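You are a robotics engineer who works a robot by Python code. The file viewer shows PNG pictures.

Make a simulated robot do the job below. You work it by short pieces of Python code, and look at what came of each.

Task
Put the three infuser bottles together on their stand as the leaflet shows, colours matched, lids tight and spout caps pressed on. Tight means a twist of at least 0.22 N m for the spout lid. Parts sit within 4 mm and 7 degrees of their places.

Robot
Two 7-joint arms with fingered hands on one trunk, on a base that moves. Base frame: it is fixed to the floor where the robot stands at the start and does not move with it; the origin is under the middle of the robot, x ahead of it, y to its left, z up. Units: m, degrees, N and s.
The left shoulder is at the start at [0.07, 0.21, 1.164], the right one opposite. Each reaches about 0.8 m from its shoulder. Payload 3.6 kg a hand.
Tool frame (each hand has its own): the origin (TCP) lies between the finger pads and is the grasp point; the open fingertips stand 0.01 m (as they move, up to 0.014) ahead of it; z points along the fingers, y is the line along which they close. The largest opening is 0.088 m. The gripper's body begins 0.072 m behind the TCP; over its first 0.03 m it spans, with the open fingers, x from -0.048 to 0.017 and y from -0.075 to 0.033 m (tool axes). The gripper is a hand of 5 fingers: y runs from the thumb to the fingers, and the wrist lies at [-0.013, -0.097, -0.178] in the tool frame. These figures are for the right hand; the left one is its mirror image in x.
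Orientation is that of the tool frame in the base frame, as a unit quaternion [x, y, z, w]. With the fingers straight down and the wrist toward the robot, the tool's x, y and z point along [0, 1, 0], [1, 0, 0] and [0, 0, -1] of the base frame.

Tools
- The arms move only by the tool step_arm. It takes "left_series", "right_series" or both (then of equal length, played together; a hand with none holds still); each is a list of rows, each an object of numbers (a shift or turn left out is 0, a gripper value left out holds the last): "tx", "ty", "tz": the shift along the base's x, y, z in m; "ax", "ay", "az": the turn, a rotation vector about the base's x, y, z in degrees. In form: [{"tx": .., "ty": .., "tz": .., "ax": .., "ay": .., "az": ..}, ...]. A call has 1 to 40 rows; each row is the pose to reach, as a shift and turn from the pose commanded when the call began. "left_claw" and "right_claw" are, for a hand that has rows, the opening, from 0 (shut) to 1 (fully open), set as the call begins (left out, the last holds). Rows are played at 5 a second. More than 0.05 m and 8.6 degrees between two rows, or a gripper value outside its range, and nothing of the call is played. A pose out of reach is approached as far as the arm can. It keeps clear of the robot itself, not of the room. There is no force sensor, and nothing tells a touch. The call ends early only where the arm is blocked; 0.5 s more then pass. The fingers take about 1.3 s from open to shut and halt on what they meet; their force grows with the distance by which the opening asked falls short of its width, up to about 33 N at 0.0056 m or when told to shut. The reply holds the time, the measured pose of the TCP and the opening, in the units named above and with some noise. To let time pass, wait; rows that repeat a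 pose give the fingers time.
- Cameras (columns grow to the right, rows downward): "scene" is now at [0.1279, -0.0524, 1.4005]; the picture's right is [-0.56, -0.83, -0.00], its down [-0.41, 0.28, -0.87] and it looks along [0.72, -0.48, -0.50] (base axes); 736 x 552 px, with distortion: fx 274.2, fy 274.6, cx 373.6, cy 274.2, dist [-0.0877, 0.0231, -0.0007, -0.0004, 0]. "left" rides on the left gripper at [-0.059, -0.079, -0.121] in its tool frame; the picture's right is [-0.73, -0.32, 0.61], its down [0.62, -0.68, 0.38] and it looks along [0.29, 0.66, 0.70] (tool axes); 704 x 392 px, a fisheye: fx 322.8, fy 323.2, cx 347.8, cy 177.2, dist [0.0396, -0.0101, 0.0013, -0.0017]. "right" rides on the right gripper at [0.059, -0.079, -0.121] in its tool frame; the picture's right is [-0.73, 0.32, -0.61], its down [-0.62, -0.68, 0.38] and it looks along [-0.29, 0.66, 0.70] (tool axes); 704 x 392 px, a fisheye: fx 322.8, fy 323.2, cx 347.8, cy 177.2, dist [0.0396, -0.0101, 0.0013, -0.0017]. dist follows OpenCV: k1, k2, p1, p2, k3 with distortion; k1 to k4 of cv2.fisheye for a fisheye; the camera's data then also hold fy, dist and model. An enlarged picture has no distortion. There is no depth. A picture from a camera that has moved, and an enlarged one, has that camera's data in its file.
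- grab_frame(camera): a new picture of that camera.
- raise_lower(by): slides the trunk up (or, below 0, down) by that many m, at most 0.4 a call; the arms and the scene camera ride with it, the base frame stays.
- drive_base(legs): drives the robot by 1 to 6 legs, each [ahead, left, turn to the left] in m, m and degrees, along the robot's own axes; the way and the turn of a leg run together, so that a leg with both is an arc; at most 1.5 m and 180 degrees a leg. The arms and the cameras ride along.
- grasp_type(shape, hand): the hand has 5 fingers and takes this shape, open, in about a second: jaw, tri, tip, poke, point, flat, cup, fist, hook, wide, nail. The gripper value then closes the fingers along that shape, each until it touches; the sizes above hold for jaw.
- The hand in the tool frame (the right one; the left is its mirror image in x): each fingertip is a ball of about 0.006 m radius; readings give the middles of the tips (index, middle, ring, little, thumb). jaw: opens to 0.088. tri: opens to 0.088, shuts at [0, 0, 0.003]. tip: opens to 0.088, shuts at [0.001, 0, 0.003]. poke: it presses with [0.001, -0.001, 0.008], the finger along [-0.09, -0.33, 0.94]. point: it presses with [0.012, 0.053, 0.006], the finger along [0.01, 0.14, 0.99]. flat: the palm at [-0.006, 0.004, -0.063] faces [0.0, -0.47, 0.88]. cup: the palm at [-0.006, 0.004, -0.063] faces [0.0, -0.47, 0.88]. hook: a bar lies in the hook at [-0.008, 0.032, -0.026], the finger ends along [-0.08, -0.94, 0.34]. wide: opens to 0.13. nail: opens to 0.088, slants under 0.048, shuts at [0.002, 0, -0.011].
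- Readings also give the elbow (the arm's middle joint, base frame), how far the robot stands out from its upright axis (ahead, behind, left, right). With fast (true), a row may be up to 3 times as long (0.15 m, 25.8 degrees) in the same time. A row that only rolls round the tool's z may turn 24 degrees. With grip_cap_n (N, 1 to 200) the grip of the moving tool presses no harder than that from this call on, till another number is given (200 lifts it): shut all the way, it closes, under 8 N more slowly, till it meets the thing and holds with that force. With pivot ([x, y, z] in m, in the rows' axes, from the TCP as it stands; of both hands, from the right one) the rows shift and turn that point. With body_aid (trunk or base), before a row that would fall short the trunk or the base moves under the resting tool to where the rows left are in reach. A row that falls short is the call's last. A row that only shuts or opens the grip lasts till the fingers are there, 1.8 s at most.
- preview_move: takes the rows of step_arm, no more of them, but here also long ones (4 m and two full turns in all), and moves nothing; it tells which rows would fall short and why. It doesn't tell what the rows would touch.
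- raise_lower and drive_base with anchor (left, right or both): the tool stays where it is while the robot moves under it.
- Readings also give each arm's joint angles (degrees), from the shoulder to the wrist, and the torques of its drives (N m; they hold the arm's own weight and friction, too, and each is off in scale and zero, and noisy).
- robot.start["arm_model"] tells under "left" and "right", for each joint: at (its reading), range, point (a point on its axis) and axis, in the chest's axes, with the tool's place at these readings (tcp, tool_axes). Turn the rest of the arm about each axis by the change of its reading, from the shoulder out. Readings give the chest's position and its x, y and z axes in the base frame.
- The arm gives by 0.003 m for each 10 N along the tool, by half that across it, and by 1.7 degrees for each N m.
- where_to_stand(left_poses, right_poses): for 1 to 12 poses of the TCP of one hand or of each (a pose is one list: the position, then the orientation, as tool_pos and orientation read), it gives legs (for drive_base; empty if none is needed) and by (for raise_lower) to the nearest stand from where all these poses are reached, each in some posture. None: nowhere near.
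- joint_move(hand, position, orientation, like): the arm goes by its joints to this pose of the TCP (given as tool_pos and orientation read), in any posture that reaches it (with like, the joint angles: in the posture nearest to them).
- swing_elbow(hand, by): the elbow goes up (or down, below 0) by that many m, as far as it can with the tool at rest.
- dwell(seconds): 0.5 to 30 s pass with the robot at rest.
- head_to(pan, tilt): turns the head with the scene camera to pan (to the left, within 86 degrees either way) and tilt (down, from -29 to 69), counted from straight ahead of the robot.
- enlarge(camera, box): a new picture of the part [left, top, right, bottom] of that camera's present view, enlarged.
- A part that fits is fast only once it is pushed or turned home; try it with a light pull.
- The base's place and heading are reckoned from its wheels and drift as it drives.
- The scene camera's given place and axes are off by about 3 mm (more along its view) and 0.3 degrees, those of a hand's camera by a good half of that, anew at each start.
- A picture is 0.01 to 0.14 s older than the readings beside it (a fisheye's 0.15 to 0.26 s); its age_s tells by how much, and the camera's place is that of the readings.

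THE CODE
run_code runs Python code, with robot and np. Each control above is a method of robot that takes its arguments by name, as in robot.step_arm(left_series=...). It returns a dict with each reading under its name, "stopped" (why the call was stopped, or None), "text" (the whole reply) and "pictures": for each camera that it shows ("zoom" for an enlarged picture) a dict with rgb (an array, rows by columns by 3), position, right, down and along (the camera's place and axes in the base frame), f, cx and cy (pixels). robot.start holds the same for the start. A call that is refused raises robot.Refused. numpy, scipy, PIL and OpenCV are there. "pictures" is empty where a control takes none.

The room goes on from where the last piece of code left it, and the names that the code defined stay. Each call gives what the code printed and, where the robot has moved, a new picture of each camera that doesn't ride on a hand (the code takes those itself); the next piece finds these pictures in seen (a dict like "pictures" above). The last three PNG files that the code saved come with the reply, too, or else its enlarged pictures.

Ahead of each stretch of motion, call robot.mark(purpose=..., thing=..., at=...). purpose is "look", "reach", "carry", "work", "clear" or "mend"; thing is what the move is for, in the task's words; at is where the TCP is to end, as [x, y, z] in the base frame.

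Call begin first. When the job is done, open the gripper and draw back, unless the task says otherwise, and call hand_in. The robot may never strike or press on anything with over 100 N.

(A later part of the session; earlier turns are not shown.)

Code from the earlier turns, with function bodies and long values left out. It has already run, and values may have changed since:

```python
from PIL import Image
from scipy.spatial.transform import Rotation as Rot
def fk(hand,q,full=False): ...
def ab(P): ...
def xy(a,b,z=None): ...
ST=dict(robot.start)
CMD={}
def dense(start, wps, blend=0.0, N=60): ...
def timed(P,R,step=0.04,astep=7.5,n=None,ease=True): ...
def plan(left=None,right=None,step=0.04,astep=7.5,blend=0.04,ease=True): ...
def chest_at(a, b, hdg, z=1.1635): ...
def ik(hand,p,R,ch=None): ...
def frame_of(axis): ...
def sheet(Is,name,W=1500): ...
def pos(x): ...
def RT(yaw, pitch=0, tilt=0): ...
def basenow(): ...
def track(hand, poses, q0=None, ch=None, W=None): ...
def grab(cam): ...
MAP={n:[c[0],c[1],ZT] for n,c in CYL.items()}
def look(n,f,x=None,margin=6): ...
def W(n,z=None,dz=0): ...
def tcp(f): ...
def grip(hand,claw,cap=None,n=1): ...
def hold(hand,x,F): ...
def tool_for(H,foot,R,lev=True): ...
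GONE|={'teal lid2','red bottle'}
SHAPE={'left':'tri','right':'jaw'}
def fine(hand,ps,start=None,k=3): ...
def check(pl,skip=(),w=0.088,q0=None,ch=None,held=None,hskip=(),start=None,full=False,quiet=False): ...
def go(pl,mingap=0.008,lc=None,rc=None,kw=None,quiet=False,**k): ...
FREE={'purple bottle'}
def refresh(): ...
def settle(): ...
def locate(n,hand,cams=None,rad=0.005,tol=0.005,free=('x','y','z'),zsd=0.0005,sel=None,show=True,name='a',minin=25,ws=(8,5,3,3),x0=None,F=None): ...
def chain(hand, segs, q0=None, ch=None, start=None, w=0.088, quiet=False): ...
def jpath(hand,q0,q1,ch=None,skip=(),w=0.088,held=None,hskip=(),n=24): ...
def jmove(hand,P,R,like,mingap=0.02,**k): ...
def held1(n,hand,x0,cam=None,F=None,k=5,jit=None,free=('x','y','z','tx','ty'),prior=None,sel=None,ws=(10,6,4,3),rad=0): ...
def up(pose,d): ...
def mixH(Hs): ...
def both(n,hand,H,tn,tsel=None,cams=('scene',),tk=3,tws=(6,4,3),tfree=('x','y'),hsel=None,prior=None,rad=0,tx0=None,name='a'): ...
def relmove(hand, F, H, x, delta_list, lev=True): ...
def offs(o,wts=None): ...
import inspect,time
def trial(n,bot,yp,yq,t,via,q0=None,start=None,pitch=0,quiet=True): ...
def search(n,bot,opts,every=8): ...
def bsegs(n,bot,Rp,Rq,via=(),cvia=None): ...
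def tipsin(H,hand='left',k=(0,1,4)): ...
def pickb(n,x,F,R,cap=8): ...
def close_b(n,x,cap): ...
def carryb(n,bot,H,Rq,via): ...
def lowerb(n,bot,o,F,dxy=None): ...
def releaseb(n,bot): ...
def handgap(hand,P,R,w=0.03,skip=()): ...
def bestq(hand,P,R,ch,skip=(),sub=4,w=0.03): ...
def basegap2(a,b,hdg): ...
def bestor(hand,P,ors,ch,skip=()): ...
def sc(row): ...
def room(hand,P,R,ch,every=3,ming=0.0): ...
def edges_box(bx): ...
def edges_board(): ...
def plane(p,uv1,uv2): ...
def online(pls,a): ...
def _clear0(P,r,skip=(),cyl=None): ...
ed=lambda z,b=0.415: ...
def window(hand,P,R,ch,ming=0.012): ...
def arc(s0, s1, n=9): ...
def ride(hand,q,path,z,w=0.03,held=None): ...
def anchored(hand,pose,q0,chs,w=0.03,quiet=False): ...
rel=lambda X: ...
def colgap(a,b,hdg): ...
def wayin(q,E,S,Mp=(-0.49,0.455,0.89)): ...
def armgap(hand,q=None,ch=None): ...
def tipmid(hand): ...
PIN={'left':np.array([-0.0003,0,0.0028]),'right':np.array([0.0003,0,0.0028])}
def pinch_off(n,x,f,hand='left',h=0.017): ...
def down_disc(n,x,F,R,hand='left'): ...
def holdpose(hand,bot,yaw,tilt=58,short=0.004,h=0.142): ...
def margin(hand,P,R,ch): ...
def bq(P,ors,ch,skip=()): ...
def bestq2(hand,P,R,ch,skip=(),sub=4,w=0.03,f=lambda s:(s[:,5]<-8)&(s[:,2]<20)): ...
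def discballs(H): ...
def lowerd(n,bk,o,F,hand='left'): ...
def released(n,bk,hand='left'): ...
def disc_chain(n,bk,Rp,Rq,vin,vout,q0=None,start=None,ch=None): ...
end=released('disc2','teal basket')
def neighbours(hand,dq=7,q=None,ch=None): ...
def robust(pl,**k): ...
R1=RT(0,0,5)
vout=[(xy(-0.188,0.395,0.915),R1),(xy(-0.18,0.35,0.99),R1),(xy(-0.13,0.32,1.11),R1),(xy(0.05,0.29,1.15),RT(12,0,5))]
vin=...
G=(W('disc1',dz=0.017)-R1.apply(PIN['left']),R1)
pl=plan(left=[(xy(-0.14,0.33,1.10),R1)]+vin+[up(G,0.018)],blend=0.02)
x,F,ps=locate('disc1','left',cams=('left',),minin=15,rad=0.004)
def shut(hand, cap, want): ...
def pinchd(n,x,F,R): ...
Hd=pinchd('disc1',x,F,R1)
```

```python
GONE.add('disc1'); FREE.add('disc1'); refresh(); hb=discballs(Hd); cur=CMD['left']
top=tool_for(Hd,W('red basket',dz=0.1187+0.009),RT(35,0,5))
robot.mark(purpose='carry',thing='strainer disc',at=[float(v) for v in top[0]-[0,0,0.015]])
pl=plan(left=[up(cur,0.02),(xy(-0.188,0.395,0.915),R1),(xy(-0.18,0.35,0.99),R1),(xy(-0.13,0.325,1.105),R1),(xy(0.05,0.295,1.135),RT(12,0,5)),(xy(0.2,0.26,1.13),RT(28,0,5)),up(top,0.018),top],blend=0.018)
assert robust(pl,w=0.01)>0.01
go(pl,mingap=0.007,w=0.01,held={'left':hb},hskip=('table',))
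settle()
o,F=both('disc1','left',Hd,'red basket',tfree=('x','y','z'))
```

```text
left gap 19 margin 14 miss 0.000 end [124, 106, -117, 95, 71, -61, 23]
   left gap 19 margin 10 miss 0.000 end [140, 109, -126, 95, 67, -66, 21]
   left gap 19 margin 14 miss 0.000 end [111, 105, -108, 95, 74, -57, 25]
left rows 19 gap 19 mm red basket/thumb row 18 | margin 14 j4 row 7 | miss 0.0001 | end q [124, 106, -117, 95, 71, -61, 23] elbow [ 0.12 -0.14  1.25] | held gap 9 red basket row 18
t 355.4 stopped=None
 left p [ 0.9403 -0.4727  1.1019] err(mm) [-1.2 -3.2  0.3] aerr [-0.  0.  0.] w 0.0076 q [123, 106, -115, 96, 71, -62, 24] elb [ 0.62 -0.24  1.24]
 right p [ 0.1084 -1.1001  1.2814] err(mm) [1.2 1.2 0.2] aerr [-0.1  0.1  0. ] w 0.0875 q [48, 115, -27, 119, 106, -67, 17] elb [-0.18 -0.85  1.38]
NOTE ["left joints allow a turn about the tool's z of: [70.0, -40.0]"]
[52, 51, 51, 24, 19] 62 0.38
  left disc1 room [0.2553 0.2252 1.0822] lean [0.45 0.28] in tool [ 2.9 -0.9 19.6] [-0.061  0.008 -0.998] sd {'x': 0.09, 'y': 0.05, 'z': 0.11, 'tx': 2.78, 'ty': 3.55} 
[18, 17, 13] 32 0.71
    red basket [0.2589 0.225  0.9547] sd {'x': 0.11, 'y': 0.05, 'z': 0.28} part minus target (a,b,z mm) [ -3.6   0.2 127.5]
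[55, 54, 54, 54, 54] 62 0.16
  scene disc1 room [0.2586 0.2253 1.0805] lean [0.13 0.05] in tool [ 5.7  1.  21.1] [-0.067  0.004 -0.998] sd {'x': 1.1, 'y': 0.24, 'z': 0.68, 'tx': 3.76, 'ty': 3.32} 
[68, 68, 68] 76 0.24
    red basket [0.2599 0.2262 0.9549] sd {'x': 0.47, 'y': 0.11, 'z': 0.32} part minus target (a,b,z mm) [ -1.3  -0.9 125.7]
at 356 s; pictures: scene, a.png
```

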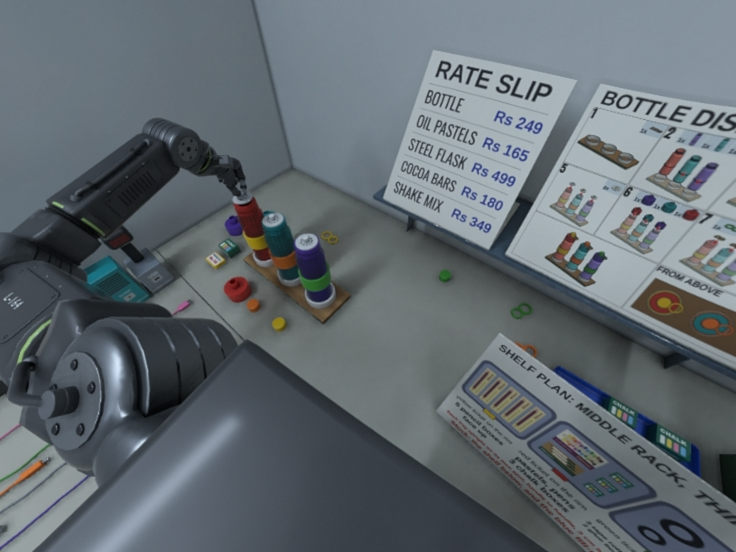

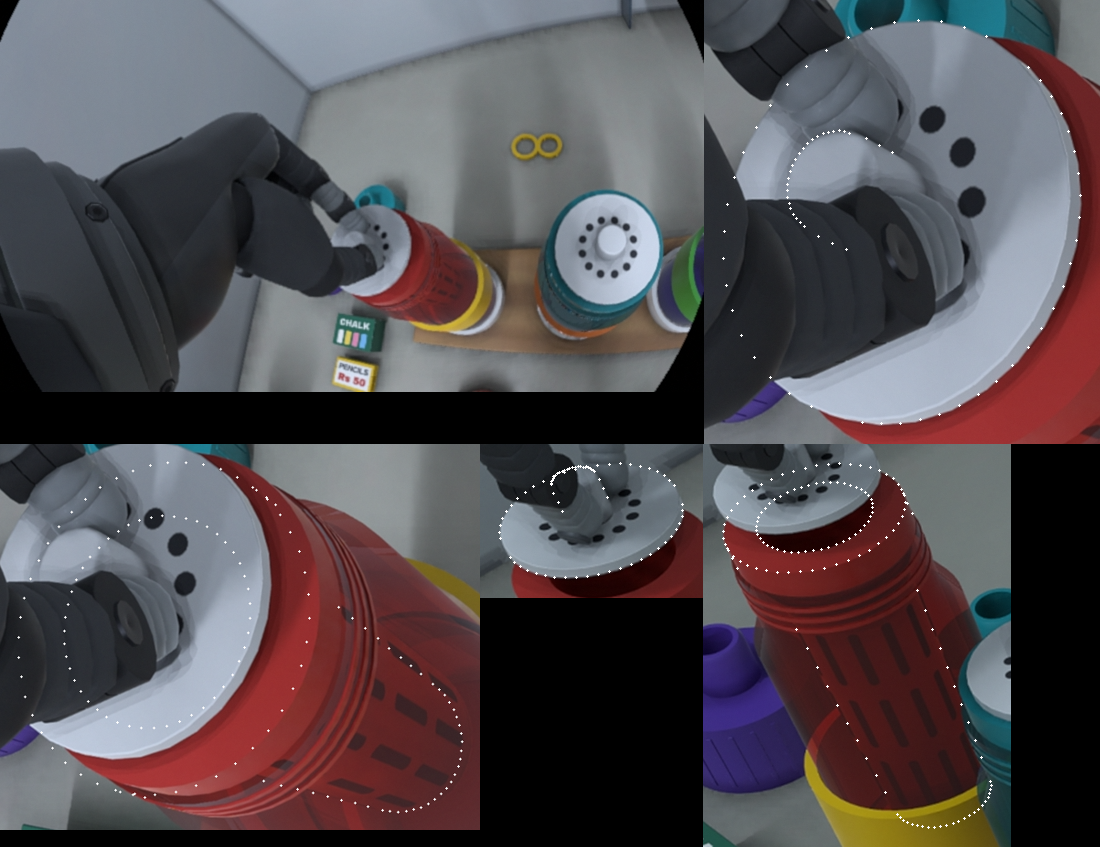

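```python
def lowerd(n,bk,o,F,hand='left',wts=(0.8,0.2)):
    H=o[hand][1]; d=offs(o,wts); print('shift',d*1000)
    MAP[bk][:2]=list(np.mean([ab(pos(v[2]))[:2] for v in o.values()],0)); refresh()
    wps,b=relmove(hand,F,H,None,[[d[0],d[1],-0.003],[d[0],d[1],d[2]+0.1187-0.0058+0.001]])
    go(plan(**{hand:wps},step=0.005,blend=0.001),mingap=-0.001,w=0.01,skip=(bk,))
    settle()
    return both(n,hand,H,bk,tfree=('x','y','z'))
o,F=lowerd('disc1','red basket',o,F)
```

```text
shift [   2.628     1.7413 -127.1437]
left rows 5 gap 14 mm red bottle neck/thumb row 4 | margin 20 j6 row 0 | miss 0.0000 | end q [123, 106, -117, 94, 71, -59, 24] elbow [ 0.12 -0.14  1.24]
t 357.4 stopped=None
 left p [ 0.9414 -0.4705  1.0908] err(mm) [-2.6 -2.6  2.5] aerr [-0.  -0.1 -0.1] w 0.0061 q [122, 106, -116, 95, 71, -59, 24] elb [ 0.62 -0.24  1.24]
 right p [ 0.107  -1.1004  1.2801] err(mm) [-0.2  0.9 -1.1] aerr [0. 0. 0.] w 0.0875 q [48, 115, -27, 119, 106, -67, 17] elb [-0.18 -0.85  1.38]
NOTE ["left joints allow a turn about the tool's z of: [80.0, -40.0]"]
[52, 31, 31, 25, 22] 57 0.34
  left disc1 room [0.2643 0.2238 1.0734] lean [-4.45 -8.  ] in tool [ 5.9 -0.7 18.2] [-0.213 -0.006 -0.977] sd {'x': 0.08, 'y': 0.05, 'z': 0.1, 'tx': 3.83, 'ty': 3.87} 
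[38, 38, 21] 59 0.46
    red basket [0.2609 0.2257 0.956 ] sd {'x': 0.07, 'y': 0.03, 'z': 0.15} part minus target (a,b,z mm) [  3.4  -2.  117.3]
[51, 51, 51, 49, 36] 64 0.19
  scene disc1 room [0.2635 0.2232 1.0729] lean [-4.32 -8.18] in tool [ 5.7 -1.6 18.7] [-0.215 -0.003 -0.977] sd {'x': 1.1, 'y': 0.24, 'z': 0.69, 'tx': 4.57, 'ty': 4.55} 
[28, 28, 28] 49 0.9
    red basket [0.259  0.2251 0.9549] sd {'x': 0.51, 'y': 0.13, 'z': 0.34} part minus target (a,b,z mm) [  4.6  -1.9 118. ]
at 358 s; pictures: scene, a.png
```

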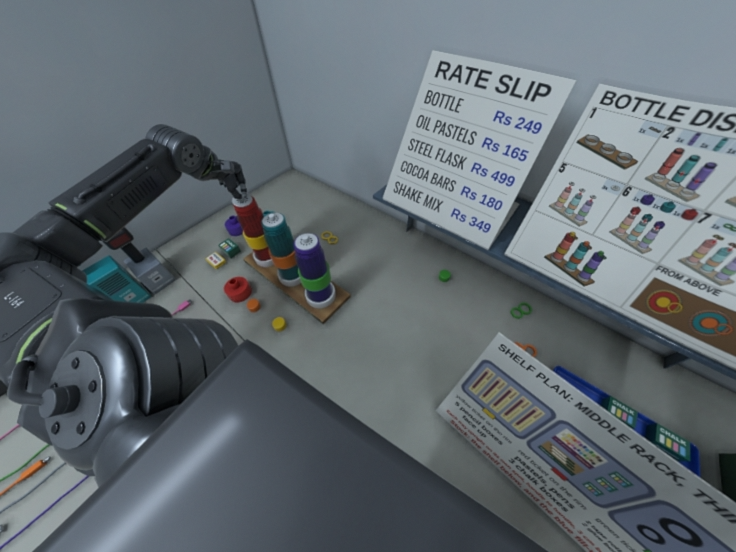

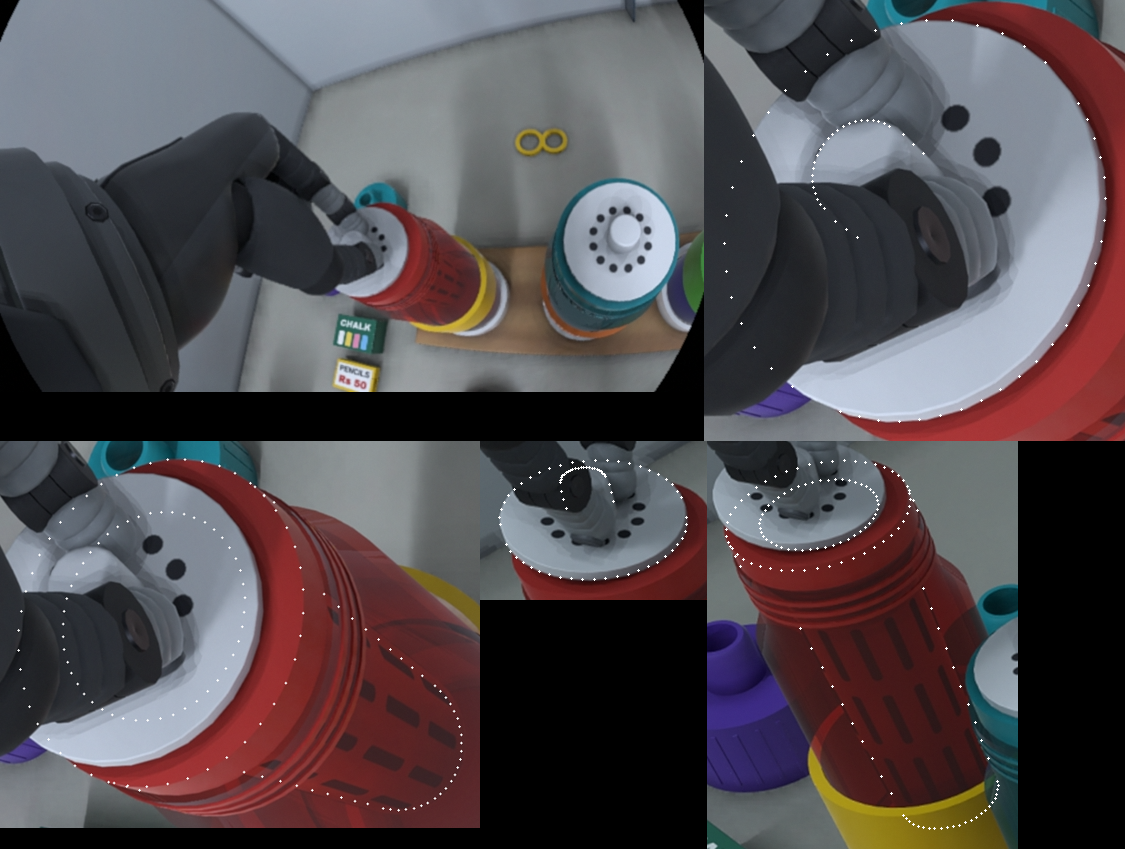

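```python
robot.mark(purpose='mend',thing='strainer disc',at=[float(v) for v in CMD['left'][0]])
H=mixH([v[1] for v in o.values()]); d=offs(o,(0.6,0.4)); print(d*1000)
wps,b=relmove('left',F,H,None,[[d[0],d[1],0.0025]])
go(plan(left=wps,step=0.004,astep=3.5,blend=0.0),mingap=-0.001,w=0.01,skip=('red basket',))
settle()
o,F=both('disc1','left',H,'red basket',tfree=('x','y','z'))
```

```text
[  -2.1484   -3.7527 -117.6151]
left rows 4 gap 15 mm red bottle neck/thumb row 0 | margin 23 j6 row 0 | miss 0.0001 | end q [124, 107, -118, 90, 82, -57, 19] elbow [ 0.12 -0.14  1.24]
t 359.5 stopped=None
 left p [ 0.9435 -0.4688  1.092 ] err(mm) [0.2 0.2 0.7] aerr [ 0.1  0.2 -0.1] w 0.0078 q [128, 108, -120, 90, 81, -58, 18] elb [ 0.62 -0.24  1.24]
 right p [ 0.1084 -1.1005  1.2816] err(mm) [1.2 0.8 0.4] aerr [0. 0. 0.] w 0.0875 q [49, 115, -28, 120, 106, -66, 17] elb [-0.18 -0.85  1.39]
NOTE ["left joints allow a turn about the tool's z of: [70.0, -50.0]"]
[50, 33, 33, 26, 23] 63 0.47
  left disc1 room [0.2642 0.2228 1.0732] lean [-3.96 -7.98] in tool [ 8.4 -0.2 16.9] [-0.361 -0.027 -0.932] sd {'x': 0.08, 'y': 0.04, 'z': 0.11, 'tx': 3.46, 'ty': 3.85} 
[19, 18, 16] 32 0.79
    red basket [0.2598 0.2253 0.9549] sd {'x': 0.1, 'y': 0.04, 'z': 0.2} part minus target (a,b,z mm) [  4.4  -2.5 118.2]
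[53, 53, 52, 52, 37] 61 0.2
  scene disc1 room [0.2648 0.2231 1.0731] lean [-4.45 -8.34] in tool [ 8.7  0.4 16.9] [-0.369 -0.033 -0.929] sd {'x': 1.09, 'y': 0.25, 'z': 0.68, 'tx': 4.7, 'ty': 4.63} 
[28, 27, 27] 51 0.81
    red basket [0.2605 0.2251 0.9548] sd {'x': 0.5, 'y': 0.13, 'z': 0.34} part minus target (a,b,z mm) [  4.3  -2.  118.3]
at 360 s; pictures: scene, a.png
```

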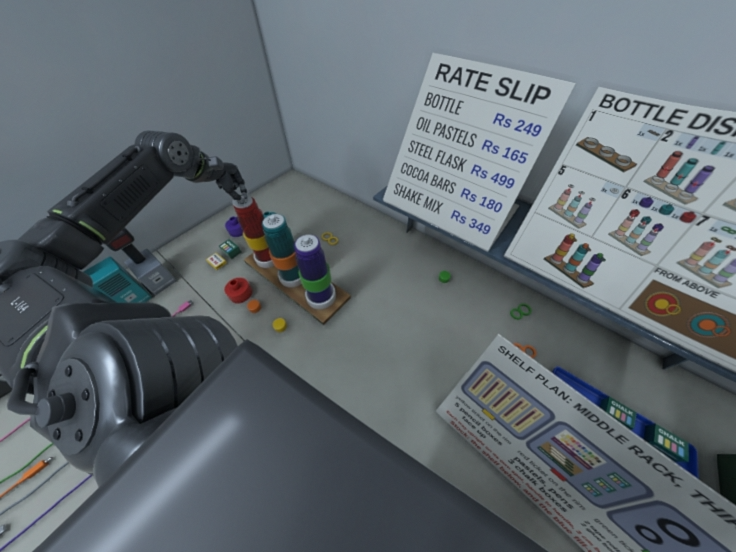

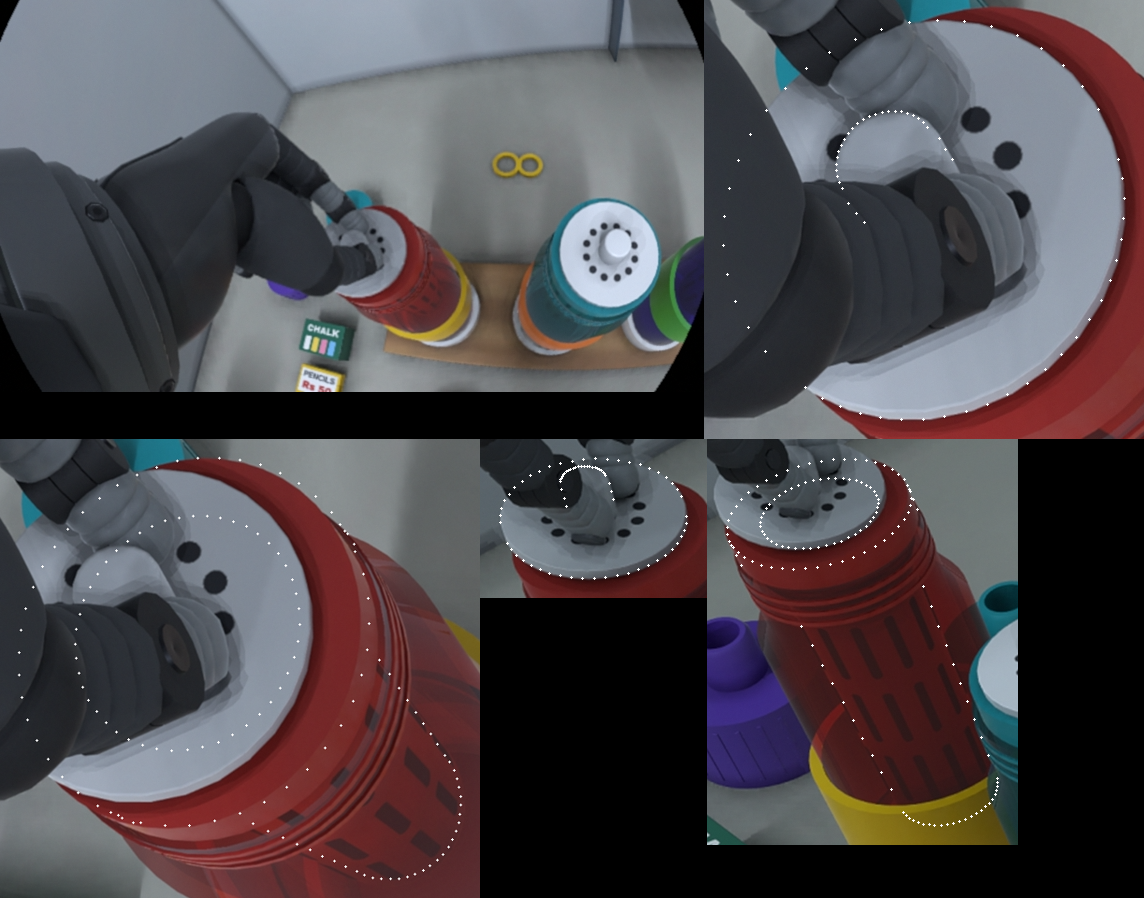

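```python
d=offs(o,(0.5,0.5)); H=mixH([v[1] for v in o.values()])
p,R=tcp(F['left']); pin=p+R.apply(PIN['left']); T=np.mean([pos(v[2]) for v in o.values()],0); dp=T-pin; print(dp*1000)
cur=CMD['left']
go(plan(left=[(cur[0]+[0,0,0.004],cur[1]),(cur[0]+[dp[0],dp[1],0.007],cur[1])],step=0.004,blend=0.001),mingap=-0.001,w=0.01,skip=('red basket',))
settle()
o,F=both('disc1','left',H,'red basket',tfree=('x','y','z'),prior={'tx':1,'ty':1})
```

```text
[  -0.4519    1.0061 -133.8994]
left rows 3 gap 19 mm red bottle neck/thumb row 0 | margin 22 j6 row 2 | miss 0.0000 | end q [128, 107, -119, 90, 80, -59, 18] elbow [ 0.12 -0.14  1.24]
t 360.9 stopped=None
 left p [ 0.9421 -0.4669  1.0983] err(mm) [-0.8  1.  -0. ] aerr [ 0.1  0.2 -0.1] w 0.0074 q [128, 108, -119, 90, 81, -60, 18] elb [ 0.62 -0.24  1.24]
 right p [ 0.1087 -1.1004  1.2816] err(mm) [1.5 0.9 0.4] aerr [-0.1  0.1  0. ] w 0.0875 q [49, 115, -28, 120, 106, -66, 17] elb [-0.18 -0.85  1.39]
NOTE ["left joints allow a turn about the tool's z of: [70.0, -50.0]"]
Traceback (most recent call last):
  File "code50", line 8, in multifit
    out.append(fitpart(n,ps,x,free,ws=ws,verbose=False,**kw))
               ~~~~~~~^^^^^^^^^^^^^^^^^^^^^^^^^^^^^^^^^^^^^^
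  File "code67", line 15, in fitpart
    s=least_squares(res,[x[k]*1000 for k in free],max_nfev=25)
  File "code67", line 14, in res
    r,pr=raw(v); return np.r_[np.sign(r)*fs*np.sqrt(np.log1p((r/fs)**2)),pr*2]
         ~~~^^^
  File "code67", line 12, in raw
    return np.concatenate([(((pin(p,partpts(t,y,p['position'])[0])-e)*nr).sum(1))[ok] for p,(e,nr,ok) in zip(pics,E)]),np.array([(y[k]-x0[k])/((prior or {}).get(k,0.2)) for k in free])
                              ~~~^^^^^^^^^^^^^^^^^^^^^^^^^^^^^^^^^
TypeError: 'numpy.ndarray' object is not callable
at 361 s; pictures: scene, 1076_zoom.png
```

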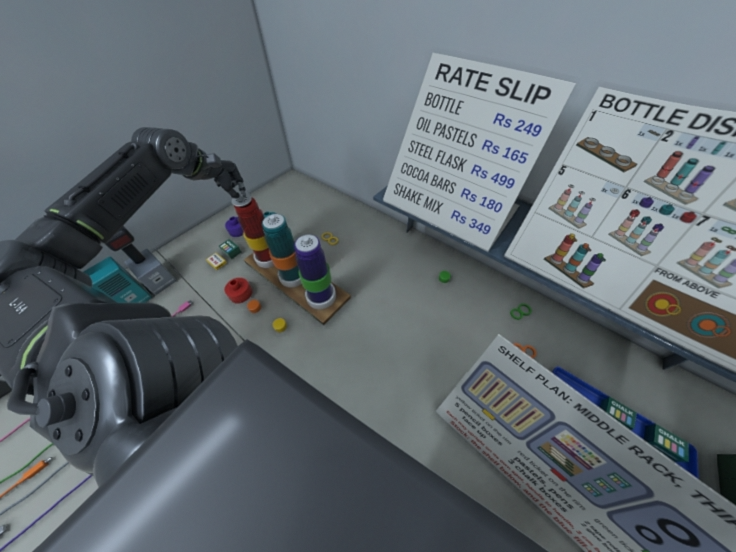

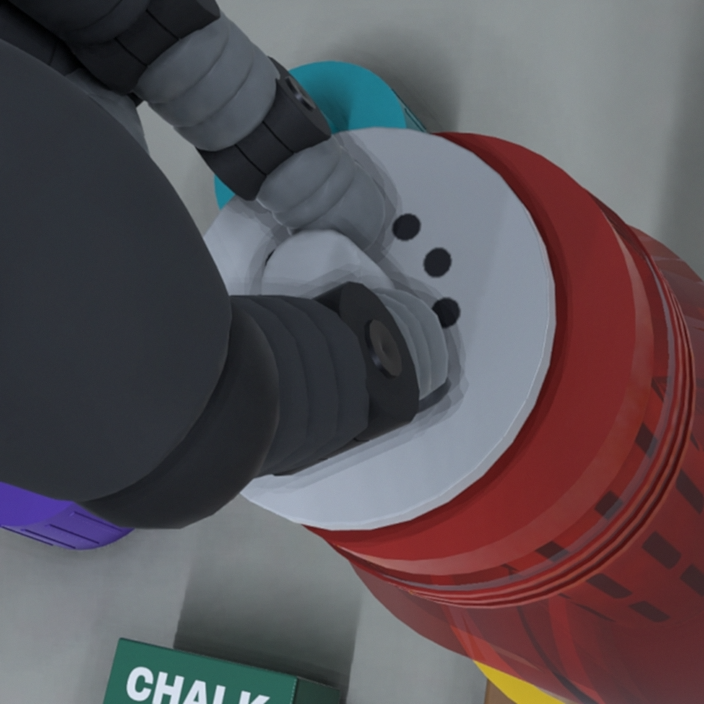

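```python
import linecache,re
src=[''.join(v[2]) for k,v in linecache.cache.items() if str(k).startswith('code') and len(v)>2]
hit=[m.group(0) for s in src for m in re.finditer(r'^def pin\(.*(?:\n[ \t]+.*)*',s,re.M)]
exec(hit[0])
FUNCS={k:v for k,v in globals().items() if inspect.isfunction(v)}
def mendfuncs():
    bad=[k for k in FUNCS if not inspect.isfunction(globals().get(k))]
    for k in bad: globals()[k]=FUNCS[k]
    return bad
names=set(m.group(1) for s in src for m in re.finditer(r'^def (\w+)\(',s,re.M)); print([n for n in names if not callable(globals().get(n))])
o,F=both('disc1','left',H,'red basket',tfree=('x','y','z'),prior={'tx':1,'ty':1},rad=0.003)
```

```text
[]
[53, 53, 52, 52, 25] 62 0.35
  left disc1 room [0.2622 0.2226 1.0798] lean [-0.69 -0.09] in tool [ 6.3 -0.3 17.9] [-0.222 -0.024 -0.975] sd {'x': 0.07, 'y': 0.04, 'z': 0.1, 'tx': 3.26, 'ty': 3.73} 
[33, 30, 30] 52 0.75
    red basket [0.2594 0.2253 0.9556] sd {'x': 0.07, 'y': 0.03, 'z': 0.21} part minus target (a,b,z mm) [  2.8  -2.7 124.2]
[48, 47, 34, 33, 30] 56 0.22
  scene disc1 room [0.2637 0.2231 1.0786] lean [-1.23 -0.43] in tool [ 7.5  1.  18.9] [-0.231 -0.03  -0.972] sd {'x': 1.13, 'y': 0.26, 'z': 0.71, 'tx': 4.52, 'ty': 3.71} 
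[54, 54, 54] 66 0.25
    red basket [0.2616 0.2258 0.9548] sd {'x': 0.47, 'y': 0.11, 'z': 0.32} part minus target (a,b,z mm) [  2.1  -2.7 123.8]
at 361 s; pictures: a.png
```

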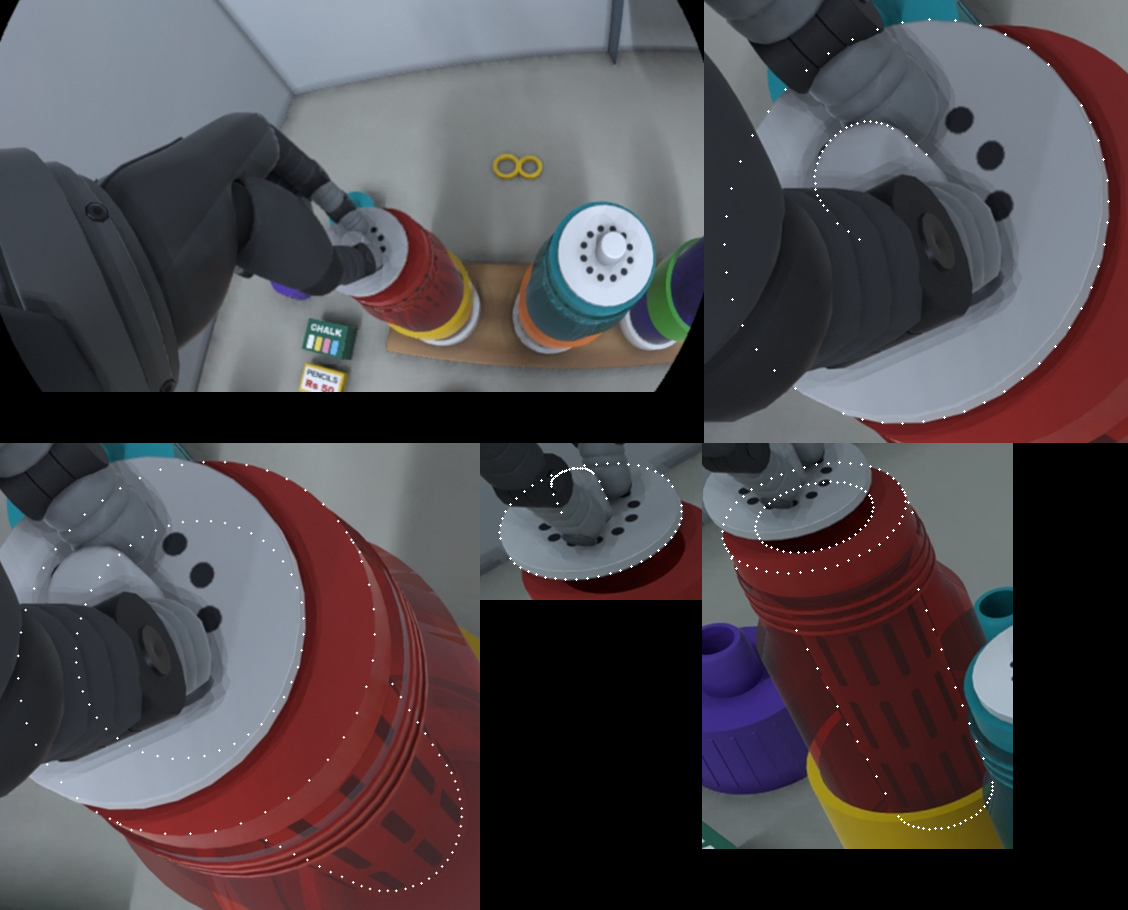

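```python
d=offs(o,(0.6,0.4)); H=o['left'][1]; cur=CMD['left']; print(d*1000)
go(plan(left=[(cur[0]+[d[0],d[1],-0.003],cur[1])],step=0.003,blend=0.0),mingap=-0.001,w=0.01,skip=('red basket',))
settle()
o,F=both('disc1','left',H,'red basket',tfree=('x','y','z'),prior={'tx':1,'ty':1},rad=0.002)
```

```text
[  -0.5705   -3.6428 -124.0508]
left rows 2 gap 21 mm red bottle neck/thumb row 1 | margin 22 j6 row 0 | miss 0.0000 | end q [128, 107, -120, 90, 80, -59, 19] elbow [ 0.12 -0.14  1.24]
t 362.1 stopped=None
 left p [ 0.9434 -0.4715  1.0968] err(mm) [1.1 0.1 1.5] aerr [ 0.1  0.2 -0.1] w 0.0074 q [128, 108, -119, 90, 81, -59, 18] elb [ 0.62 -0.24  1.24]
 right p [ 0.1087 -1.1004  1.2816] err(mm) [1.5 0.9 0.4] aerr [-0.1  0.1  0. ] w 0.0875 q [49, 115, -28, 120, 106, -66, 17] elb [-0.18 -0.85  1.39]
NOTE ["left joints allow a turn about the tool's z of: [70.0, -50.0]"]
[49, 49, 49, 49, 32] 61 0.35
  left disc1 room [0.2609 0.227  1.077 ] lean [-0.91 -0.32] in tool [ 6.5 -0.1 18. ] [-0.227 -0.025 -0.974] sd {'x': 0.07, 'y': 0.05, 'z': 0.11, 'tx': 3.1, 'ty': 3.82} 
[19, 19, 15] 33 0.75
    red basket [0.2588 0.2255 0.9546] sd {'x': 0.08, 'y': 0.03, 'z': 0.22} part minus target (a,b,z mm) [  2.1   1.6 122.4]
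[50, 49, 49, 49, 48] 57 0.27
  scene disc1 room [0.2597 0.2253 1.0772] lean [-0.69 -0.38] in tool [ 6.4 -2.3 17.8] [-0.226 -0.021 -0.974] sd {'x': 1.16, 'y': 0.25, 'z': 0.73, 'tx': 4.94, 'ty': 3.6} 
[45, 45, 45] 58 0.27
    red basket [0.2616 0.2258 0.9548] sd {'x': 0.48, 'y': 0.11, 'z': 0.32} part minus target (a,b,z mm) [ -1.9  -0.5 122.4]
at 363 s; pictures: scene, a.png
```

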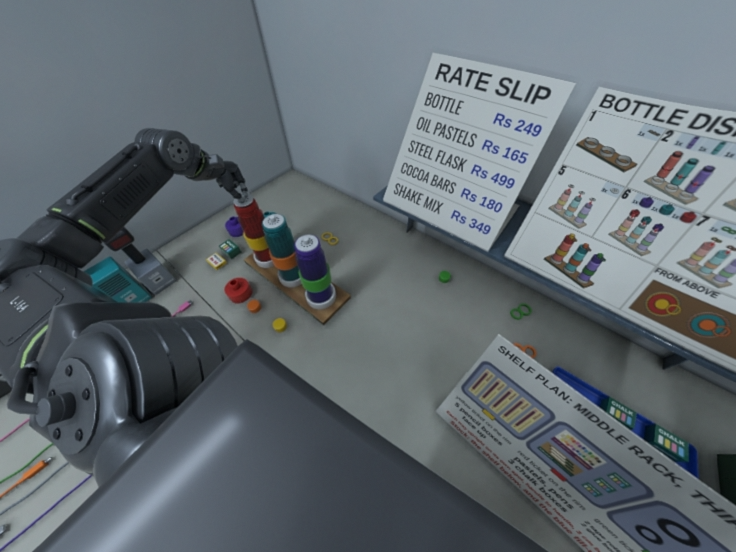

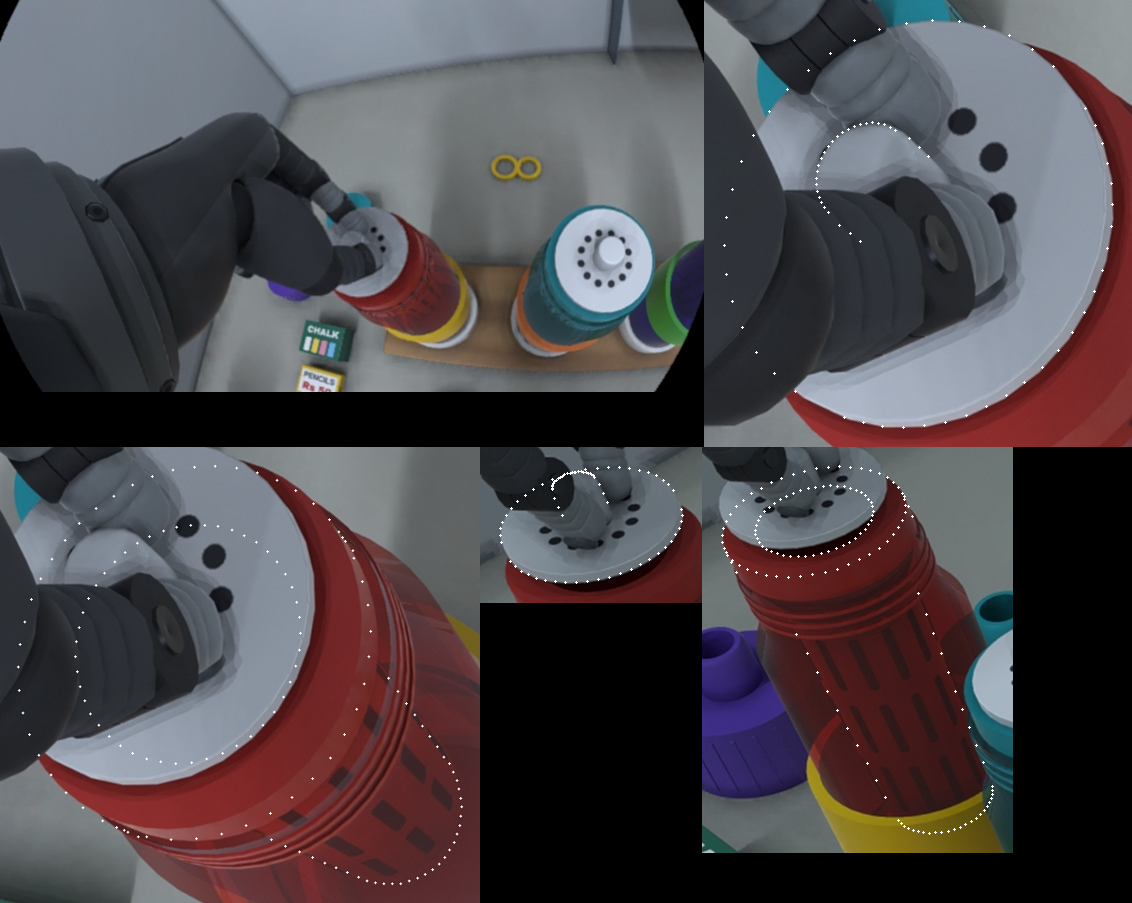

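```python
robot.mark(purpose='carry',thing='strainer disc',at=[float(v) for v in CMD['left'][0]-[0,0,0.008]])
d=xy(-0.0014,-0.0009,0)-xy(0,0,0); H=o['left'][1]; cur=CMD['left']
go(plan(left=[(cur[0]+d+[0,0,-0.002],cur[1]),(cur[0]+d+[0,0,-0.008],cur[1])],step=0.003,blend=0.0),mingap=-0.001,w=0.01,skip=('red basket',))
settle()
o,F=both('disc1','left',H,'red basket',tfree=('x','y','z'),prior={'tx':1,'ty':1},rad=0.002)
```

```text
left rows 5 gap 14 mm red bottle neck/thumb row 4 | margin 22 j6 row 0 | miss 0.0000 | end q [127, 108, -120, 91, 80, -57, 19] elbow [ 0.12 -0.14  1.24]
t 363.9 stopped=None
 left p [ 0.9401 -0.4713  1.0882] err(mm) [-0.5  0.3  0.9] aerr [ 0.1  0.2 -0.1] w 0.0072 q [127, 108, -120, 90, 80, -58, 19] elb [ 0.62 -0.24  1.24]
 right p [ 0.1086 -1.1003  1.2816] err(mm) [1.4 1.  0.4] aerr [-0.1  0.1  0. ] w 0.0875 q [49, 115, -28, 120, 106, -66, 17] elb [-0.18 -0.85  1.39]
NOTE ["left joints allow a turn about the tool's z of: [70.0, -50.0]"]
[52, 52, 52, 52, 21] 58 0.26
  left disc1 room [0.2587 0.2248 1.0697] lean [0.04 0.1 ] in tool [ 6.4 -0.2 17.9] [-0.212 -0.011 -0.977] sd {'x': 0.07, 'y': 0.04, 'z': 0.1, 'tx': 2.98, 'ty': 3.44} 
[44, 44, 42] 56 0.32
    red basket [0.2596 0.225  0.9563] sd {'x': 0.06, 'y': 0.02, 'z': 0.13} part minus target (a,b,z mm) [ -0.9  -0.2 113.4]
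[51, 51, 50, 50, 48] 59 0.18
  scene disc1 room [0.2599 0.2254 1.0681] lean [ 0.29 -0.1 ] in tool [ 7.4  0.9 19.3] [-0.214 -0.005 -0.977] sd {'x': 1.12, 'y': 0.25, 'z': 0.72, 'tx': 4.3, 'ty': 3.48} 
[31, 31, 31] 42 0.28
    red basket [0.2613 0.2257 0.9548] sd {'x': 0.49, 'y': 0.11, 'z': 0.32} part minus target (a,b,z mm) [ -1.4  -0.4 113.3]
at 364 s; pictures: scene, a.png
```

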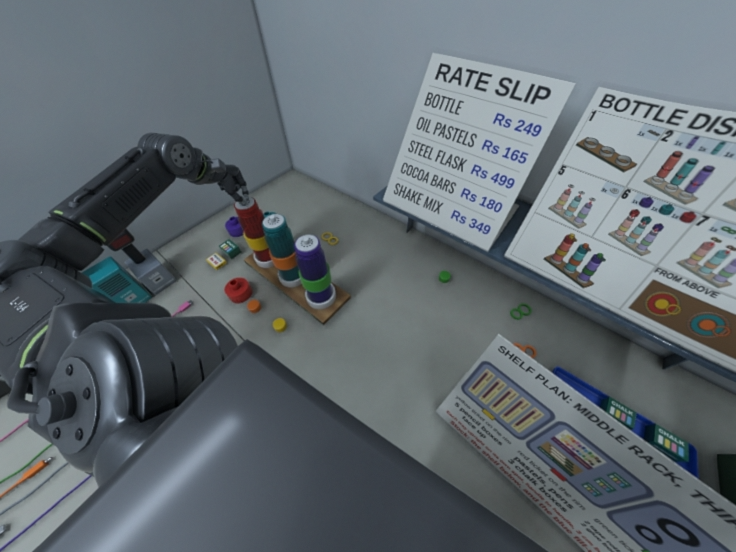

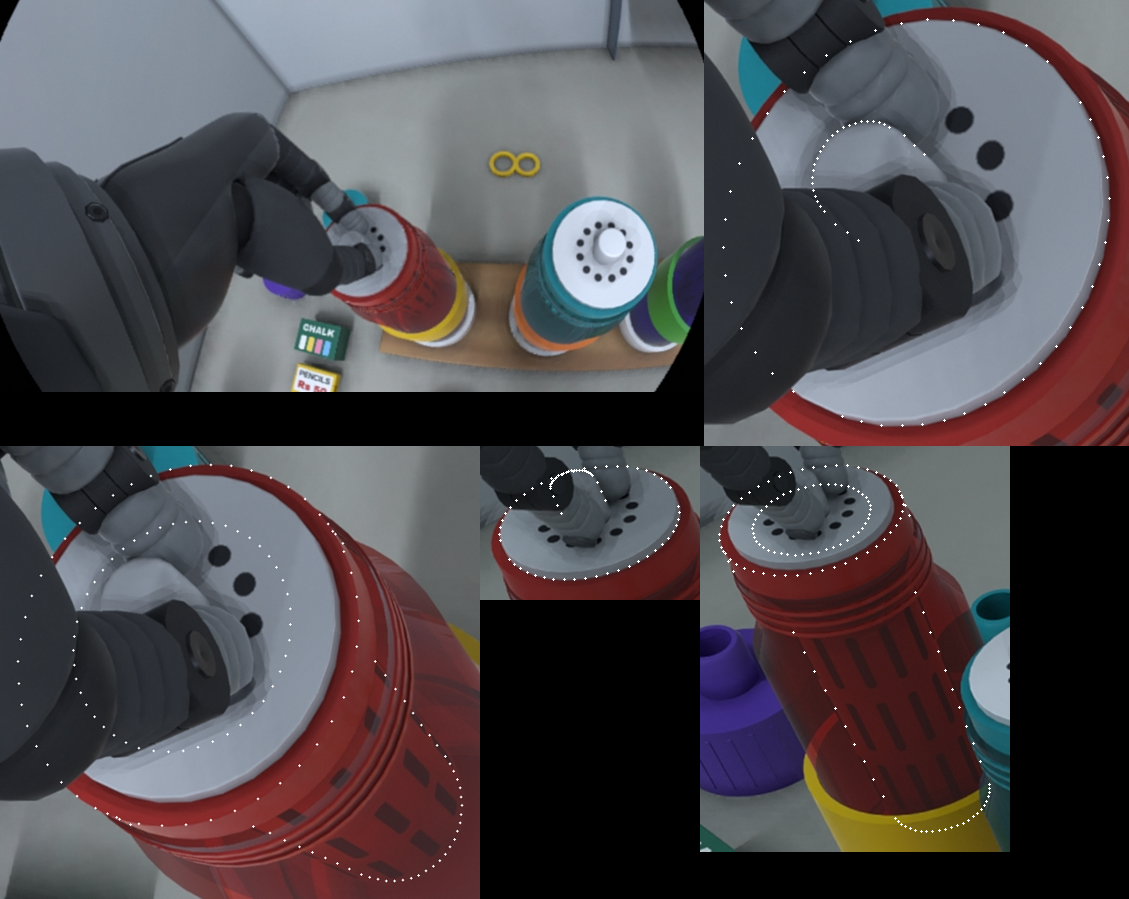

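```python
end=released('disc1','red basket')
SHAPE['left']='tri'
def lidballs(H):
    B=[]; x_,y_,z_=frame_of(H['ax']) if abs(H['ax'][0])<0.9 else (np.array([0,1.,0]),np.cross(H['ax'],[0,1.,0]),H['ax'])
    for z,r in((0.002,0.033),(0.018,0.033),(0.033,0.033),(0.054,0.0125)):
        for a in np.arange(0,360,30): B.append([*(H['c']+z_*z+(r-0.002)*(np.cos(np.radians(a))*x_+np.sin(np.radians(a))*y_)),0.002])
    return np.array(B)
def armchain(hand,segs,q,st,ch,w=0.08,quiet=False):
    W_=dict(gap=9,margin=99,miss=0,arm=999)
    for sg in segs:
        ps=timed(*dense(st,sg[1],0.02),0.04); ag=min(armgap(hand,t_[0],ch) for t_ in track(hand,fine(hand,ps,st,2),q,ch))
        qq,st,w_=chain(hand,[sg],q0={hand:q},start=st,ch=ch,w=w,quiet=quiet); q=qq[hand]
        if not quiet: print('           arm',ag[0],ag[1])
        W_=dict(gap=min(W_['gap'],w_['gap']),margin=min(W_['margin'],w_['margin']),miss=max(W_['miss'],w_['miss']),arm=min(W_['arm'],ag[0]))
    return q,st,W_
def lid_segs(col,yp,t,yq,turn,vin=(),vout=()):
    n=col+' lid'; bot=col+' bottle'; Rp=RT(yp,0,t); G=(W(n,dz=0.025),Rp); Hs=dict(c=Rp.inv().apply([0,0,-0.025]),ax=Rp.inv().apply([0,0,1.])); disc={'red':'disc1','teal':'disc2','purple':'disc3'}[col]
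    top=(W(bot,dz=0.197+0.032+0.025),RT(yq,0,t)); seat=W(bot,dz=0.184+0.025); sk=(bot,col+' basket',disc)
    return [('reach',list(vin)+[up(G,0.05),G],(n,),None),('carry',[up(G,0.06)]+list(vout)+[up(top,0.008),top],(n,),lidballs(Hs)),('down',[(seat,top[1])],sk,None),('turn',[(seat,RT(yq-k,0,t)) for k in np.linspace(turn/4,turn,4)],sk,None),('up',[(seat+[0,0,0.05],RT(yq-turn,0,t))],sk,None)]
q0=track('left',fine('left',[up(end,0.045)],end,4))[-1][0]; S_=basenow(); zc=ST['chest position'][2]
for SL_,z in(((-0.30,-0.10,10),1.21),((-0.31,-0.07,15),1.21),((-0.29,-0.12,5),1.22)):
    path=arc(S_,SL_,7); chL=chest_at(*SL_,z); print('=====',SL_,z,round(min(basegap2(*s) for s in path),3),round(min(colgap(*s) for s in path),3))
    print(ride('left',q0,path,zc,0.088),ride('left',q0,[SL_],z,0.088),ride('right',np.array(ST['right_joint angles']),[SL_],z,0.088))
    p_,R_=fk('left',q0); st=(chL[1]@p_+chL[0],Rot.from_matrix(chL[1]@R_)); print(ab(st[0]))
    q,st,w_=armchain('left',lid_segs('teal',40,25,45,60,vin=[(xy(0.39,0.27,1.0),RT(40,0,22))],vout=[(xy(0.385,0.32,1.06),RT(40,0,25)),(xy(0.33,0.30,1.14),RT(40,0,25)),(xy(0.22,0.27,1.145),RT(42,0,25))]),q0,st,chL)
SHAPE['left']='tip'
```

```text
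t 366.2 width 0.0321 tips [[0.0, 0.0229, 0.003], [0.0067, -0.0029, -0.0406], [0.0205, -0.0063, -0.0465], [0.0309, -0.0072, -0.0525], [0.0004, -0.0226, 0.0033]] torq [3.03, -8.97, 7.17, 1.12, 0.06, 0.55, 0.0] None
[40, 40, 40, 36, 16] 55 0.34
  left disc1 room [0.2591 0.2252 1.07  ] lean [ 0.13 -0.07] in tool [ 6.3  0.2 17. ] [-0.214 -0.008 -0.977] sd {'x': 0.11, 'y': 0.05, 'z': 0.15, 'tx': 2.64, 'ty': 3.54} 
[29, 29, 25] 47 0.86
    red basket [0.2602 0.2258 0.9548] sd {'x': 0.1, 'y': 0.04, 'z': 0.22} part minus target (a,b,z mm) [ -1.1  -0.6 115.2]
[60, 60, 59, 58, 58] 68 0.32
  scene disc1 room [0.2618 0.2262 1.0671] lean [-0.08 -0.12] in tool [ 8.5  2.5 19.5] [-0.216 -0.011 -0.976] sd {'x': 1.12, 'y': 0.25, 'z': 0.72, 'tx': 3.87, 'ty': 4.62} 
[33, 33, 33] 44 0.32
    red basket [0.2615 0.2259 0.9548] sd {'x': 0.48, 'y': 0.11, 'z': 0.32} part minus target (a,b,z mm) [  0.2   0.2 112.4]
===== (-0.3, -0.1, 10) 1.21 0.068 0.139
(0.050250904703861184, 'disc1 knob', 'thumb', 1) (0.07215440682861676, 'red bottle', 'thumb', 0) (0.057499903143460436, 'signs1', 'finger', 0)
[0.3766 0.1915 1.053 ]
  reach    left rows 8 gap 4 mm teal lid/fold row 7 | margin 1 j5 row 7 | miss 0.0001 | end q [78, 67, -119, 44, 163, -27, -25] elbow [0.21 0.02 1.17]
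           arm 47 red bottle neck
  carry    left rows 14 gap 13 mm teal lid spout/fold row 0 | margin 0 j6 row 11 | miss 0.0001 | end q [142, 108, -118, 135, 71, -81, 72] elbow [ 0.21 -0.15  1.14] | held gap 20 disc2 knob row 12
           arm 49 red basket
  down     left rows 2 gap 16 mm disc2/fold row 1 | margin 2 j6 row 0 | miss 0.0000 | end q [139, 112, -123, 137, 64, -75, 72] elbow [ 0.2  -0.17  1.13]
           arm 146 disc2
  turn     left rows 10 gap 16 mm disc2/fold row 0 | margin 7 j6 row 0 | miss 0.0001 | end q [144, 101, -132, 107, 115, -72, -9] elbow [ 0.22 -0.13  1.17]
           arm 116 disc1 knob
  up       left rows 2 gap 30 mm disc2 knob/fold row 0 | margin 3 j6 row 1 | miss 0.0000 | end q [147, 98, -128, 106, 118, -78, -4] elbow [ 0.22 -0.12  1.18]
           arm 130 disc1 knob
===== (-0.31, -0.07, 15) 1.21 0.072 0.099
(0.05204167153221335, 'disc1', 'finger', 0) (0.09754349572559659, 'red bottle', 'thumb', 0) (0.0051822421581531825, 'signs1', 'finger', 0)
[0.3894 0.1614 1.053 ]
  reach    left rows 9 gap 4 mm teal lid/fold row 8 | margin 3 j5 row 8 | miss 0.0001 | end q [78, 63, -117, 43, 161, -29, -26] elbow [0.21 0.02 1.16]
           arm 45 red bottle neck
  carry    left rows 14 gap 13 mm teal lid spout/fold row 0 | margin 1 j6 row 13 | miss 0.0001 | end q [150, 107, -125, 135, 72, -80, 69] elbow [ 0.2  -0.16  1.14] | held gap 20 disc2 knob row 12
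           arm 47 red bottle neck
  down     left rows 2 gap 16 mm disc2/fold row 1 | margin 2 j6 row 0 | miss 0.0000 | end q [146, 112, -130, 137, 65, -75, 68] elbow [ 0.19 -0.17  1.12]
           arm 146 disc2
  turn     left rows 10 gap 16 mm disc2/fold row 0 | margin 5 j3 row 9 | miss 0.0001 | end q [152, 98, -142, 107, 118, -71, -11] elbow [ 0.21 -0.13  1.18]
           arm 116 disc1 knob
  up       left rows 2 gap 30 mm disc2 knob/fold row 0 | margin 5 j6 row 1 | miss 0.0000 | end q [155, 95, -139, 106, 121, -76, -8] elbow [ 0.21 -0.12  1.2 ]
           arm 130 disc1 knob
===== (-0.29, -0.12, 5) 1.22 0.066 0.166
(0.04626423809357153, 'disc1 knob', 'thumb', 2) (0.044171774124624155, 'red bottle', 'thumb', 0) (0.09152760076002171, 'board', 'thumb', 0)
[0.3586 0.2293 1.063 ]
  reach    left rows 8 gap 4 mm teal lid/fold row 7 | margin 0 j5 row 7 | miss 0.0001 | end q [73, 72, -115, 46, 164, -25, -26] elbow [0.22 0.02 1.17]
           arm 48 red bottle neck
  carry    left rows 14 gap 13 mm teal lid spout/fold row 0 | margin 1 j6 row 12 | miss 0.0001 | end q [131, 112, -108, 137, 69, -79, 74] elbow [ 0.22 -0.16  1.15] | held gap 20 disc2 knob row 12
           arm 51 red basket
  down     left rows 2 gap 16 mm disc2/fold row 1 | margin 4 j6 row 0 | miss 0.0000 | end q [128, 116, -115, 138, 61, -72, 74] elbow [ 0.21 -0.17  1.14]
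           arm 146 disc2
  turn     left rows 10 gap 16 mm disc2/fold row 0 | margin 7 j4 row 0 | miss 0.0001 | end q [133, 106, -121, 109, 113, -72, -8] elbow [ 0.23 -0.13  1.17]
           arm 116 disc1 knob
  up       left rows 2 gap 30 mm disc2 knob/fold row 0 | margin 3 j6 row 1 | miss 0.0000 | end q [136, 103, -116, 107, 115, -78, -3] elbow [ 0.23 -0.12  1.18]
           arm 130 disc1 knob
at 366 s; pictures: scene, a.png
```

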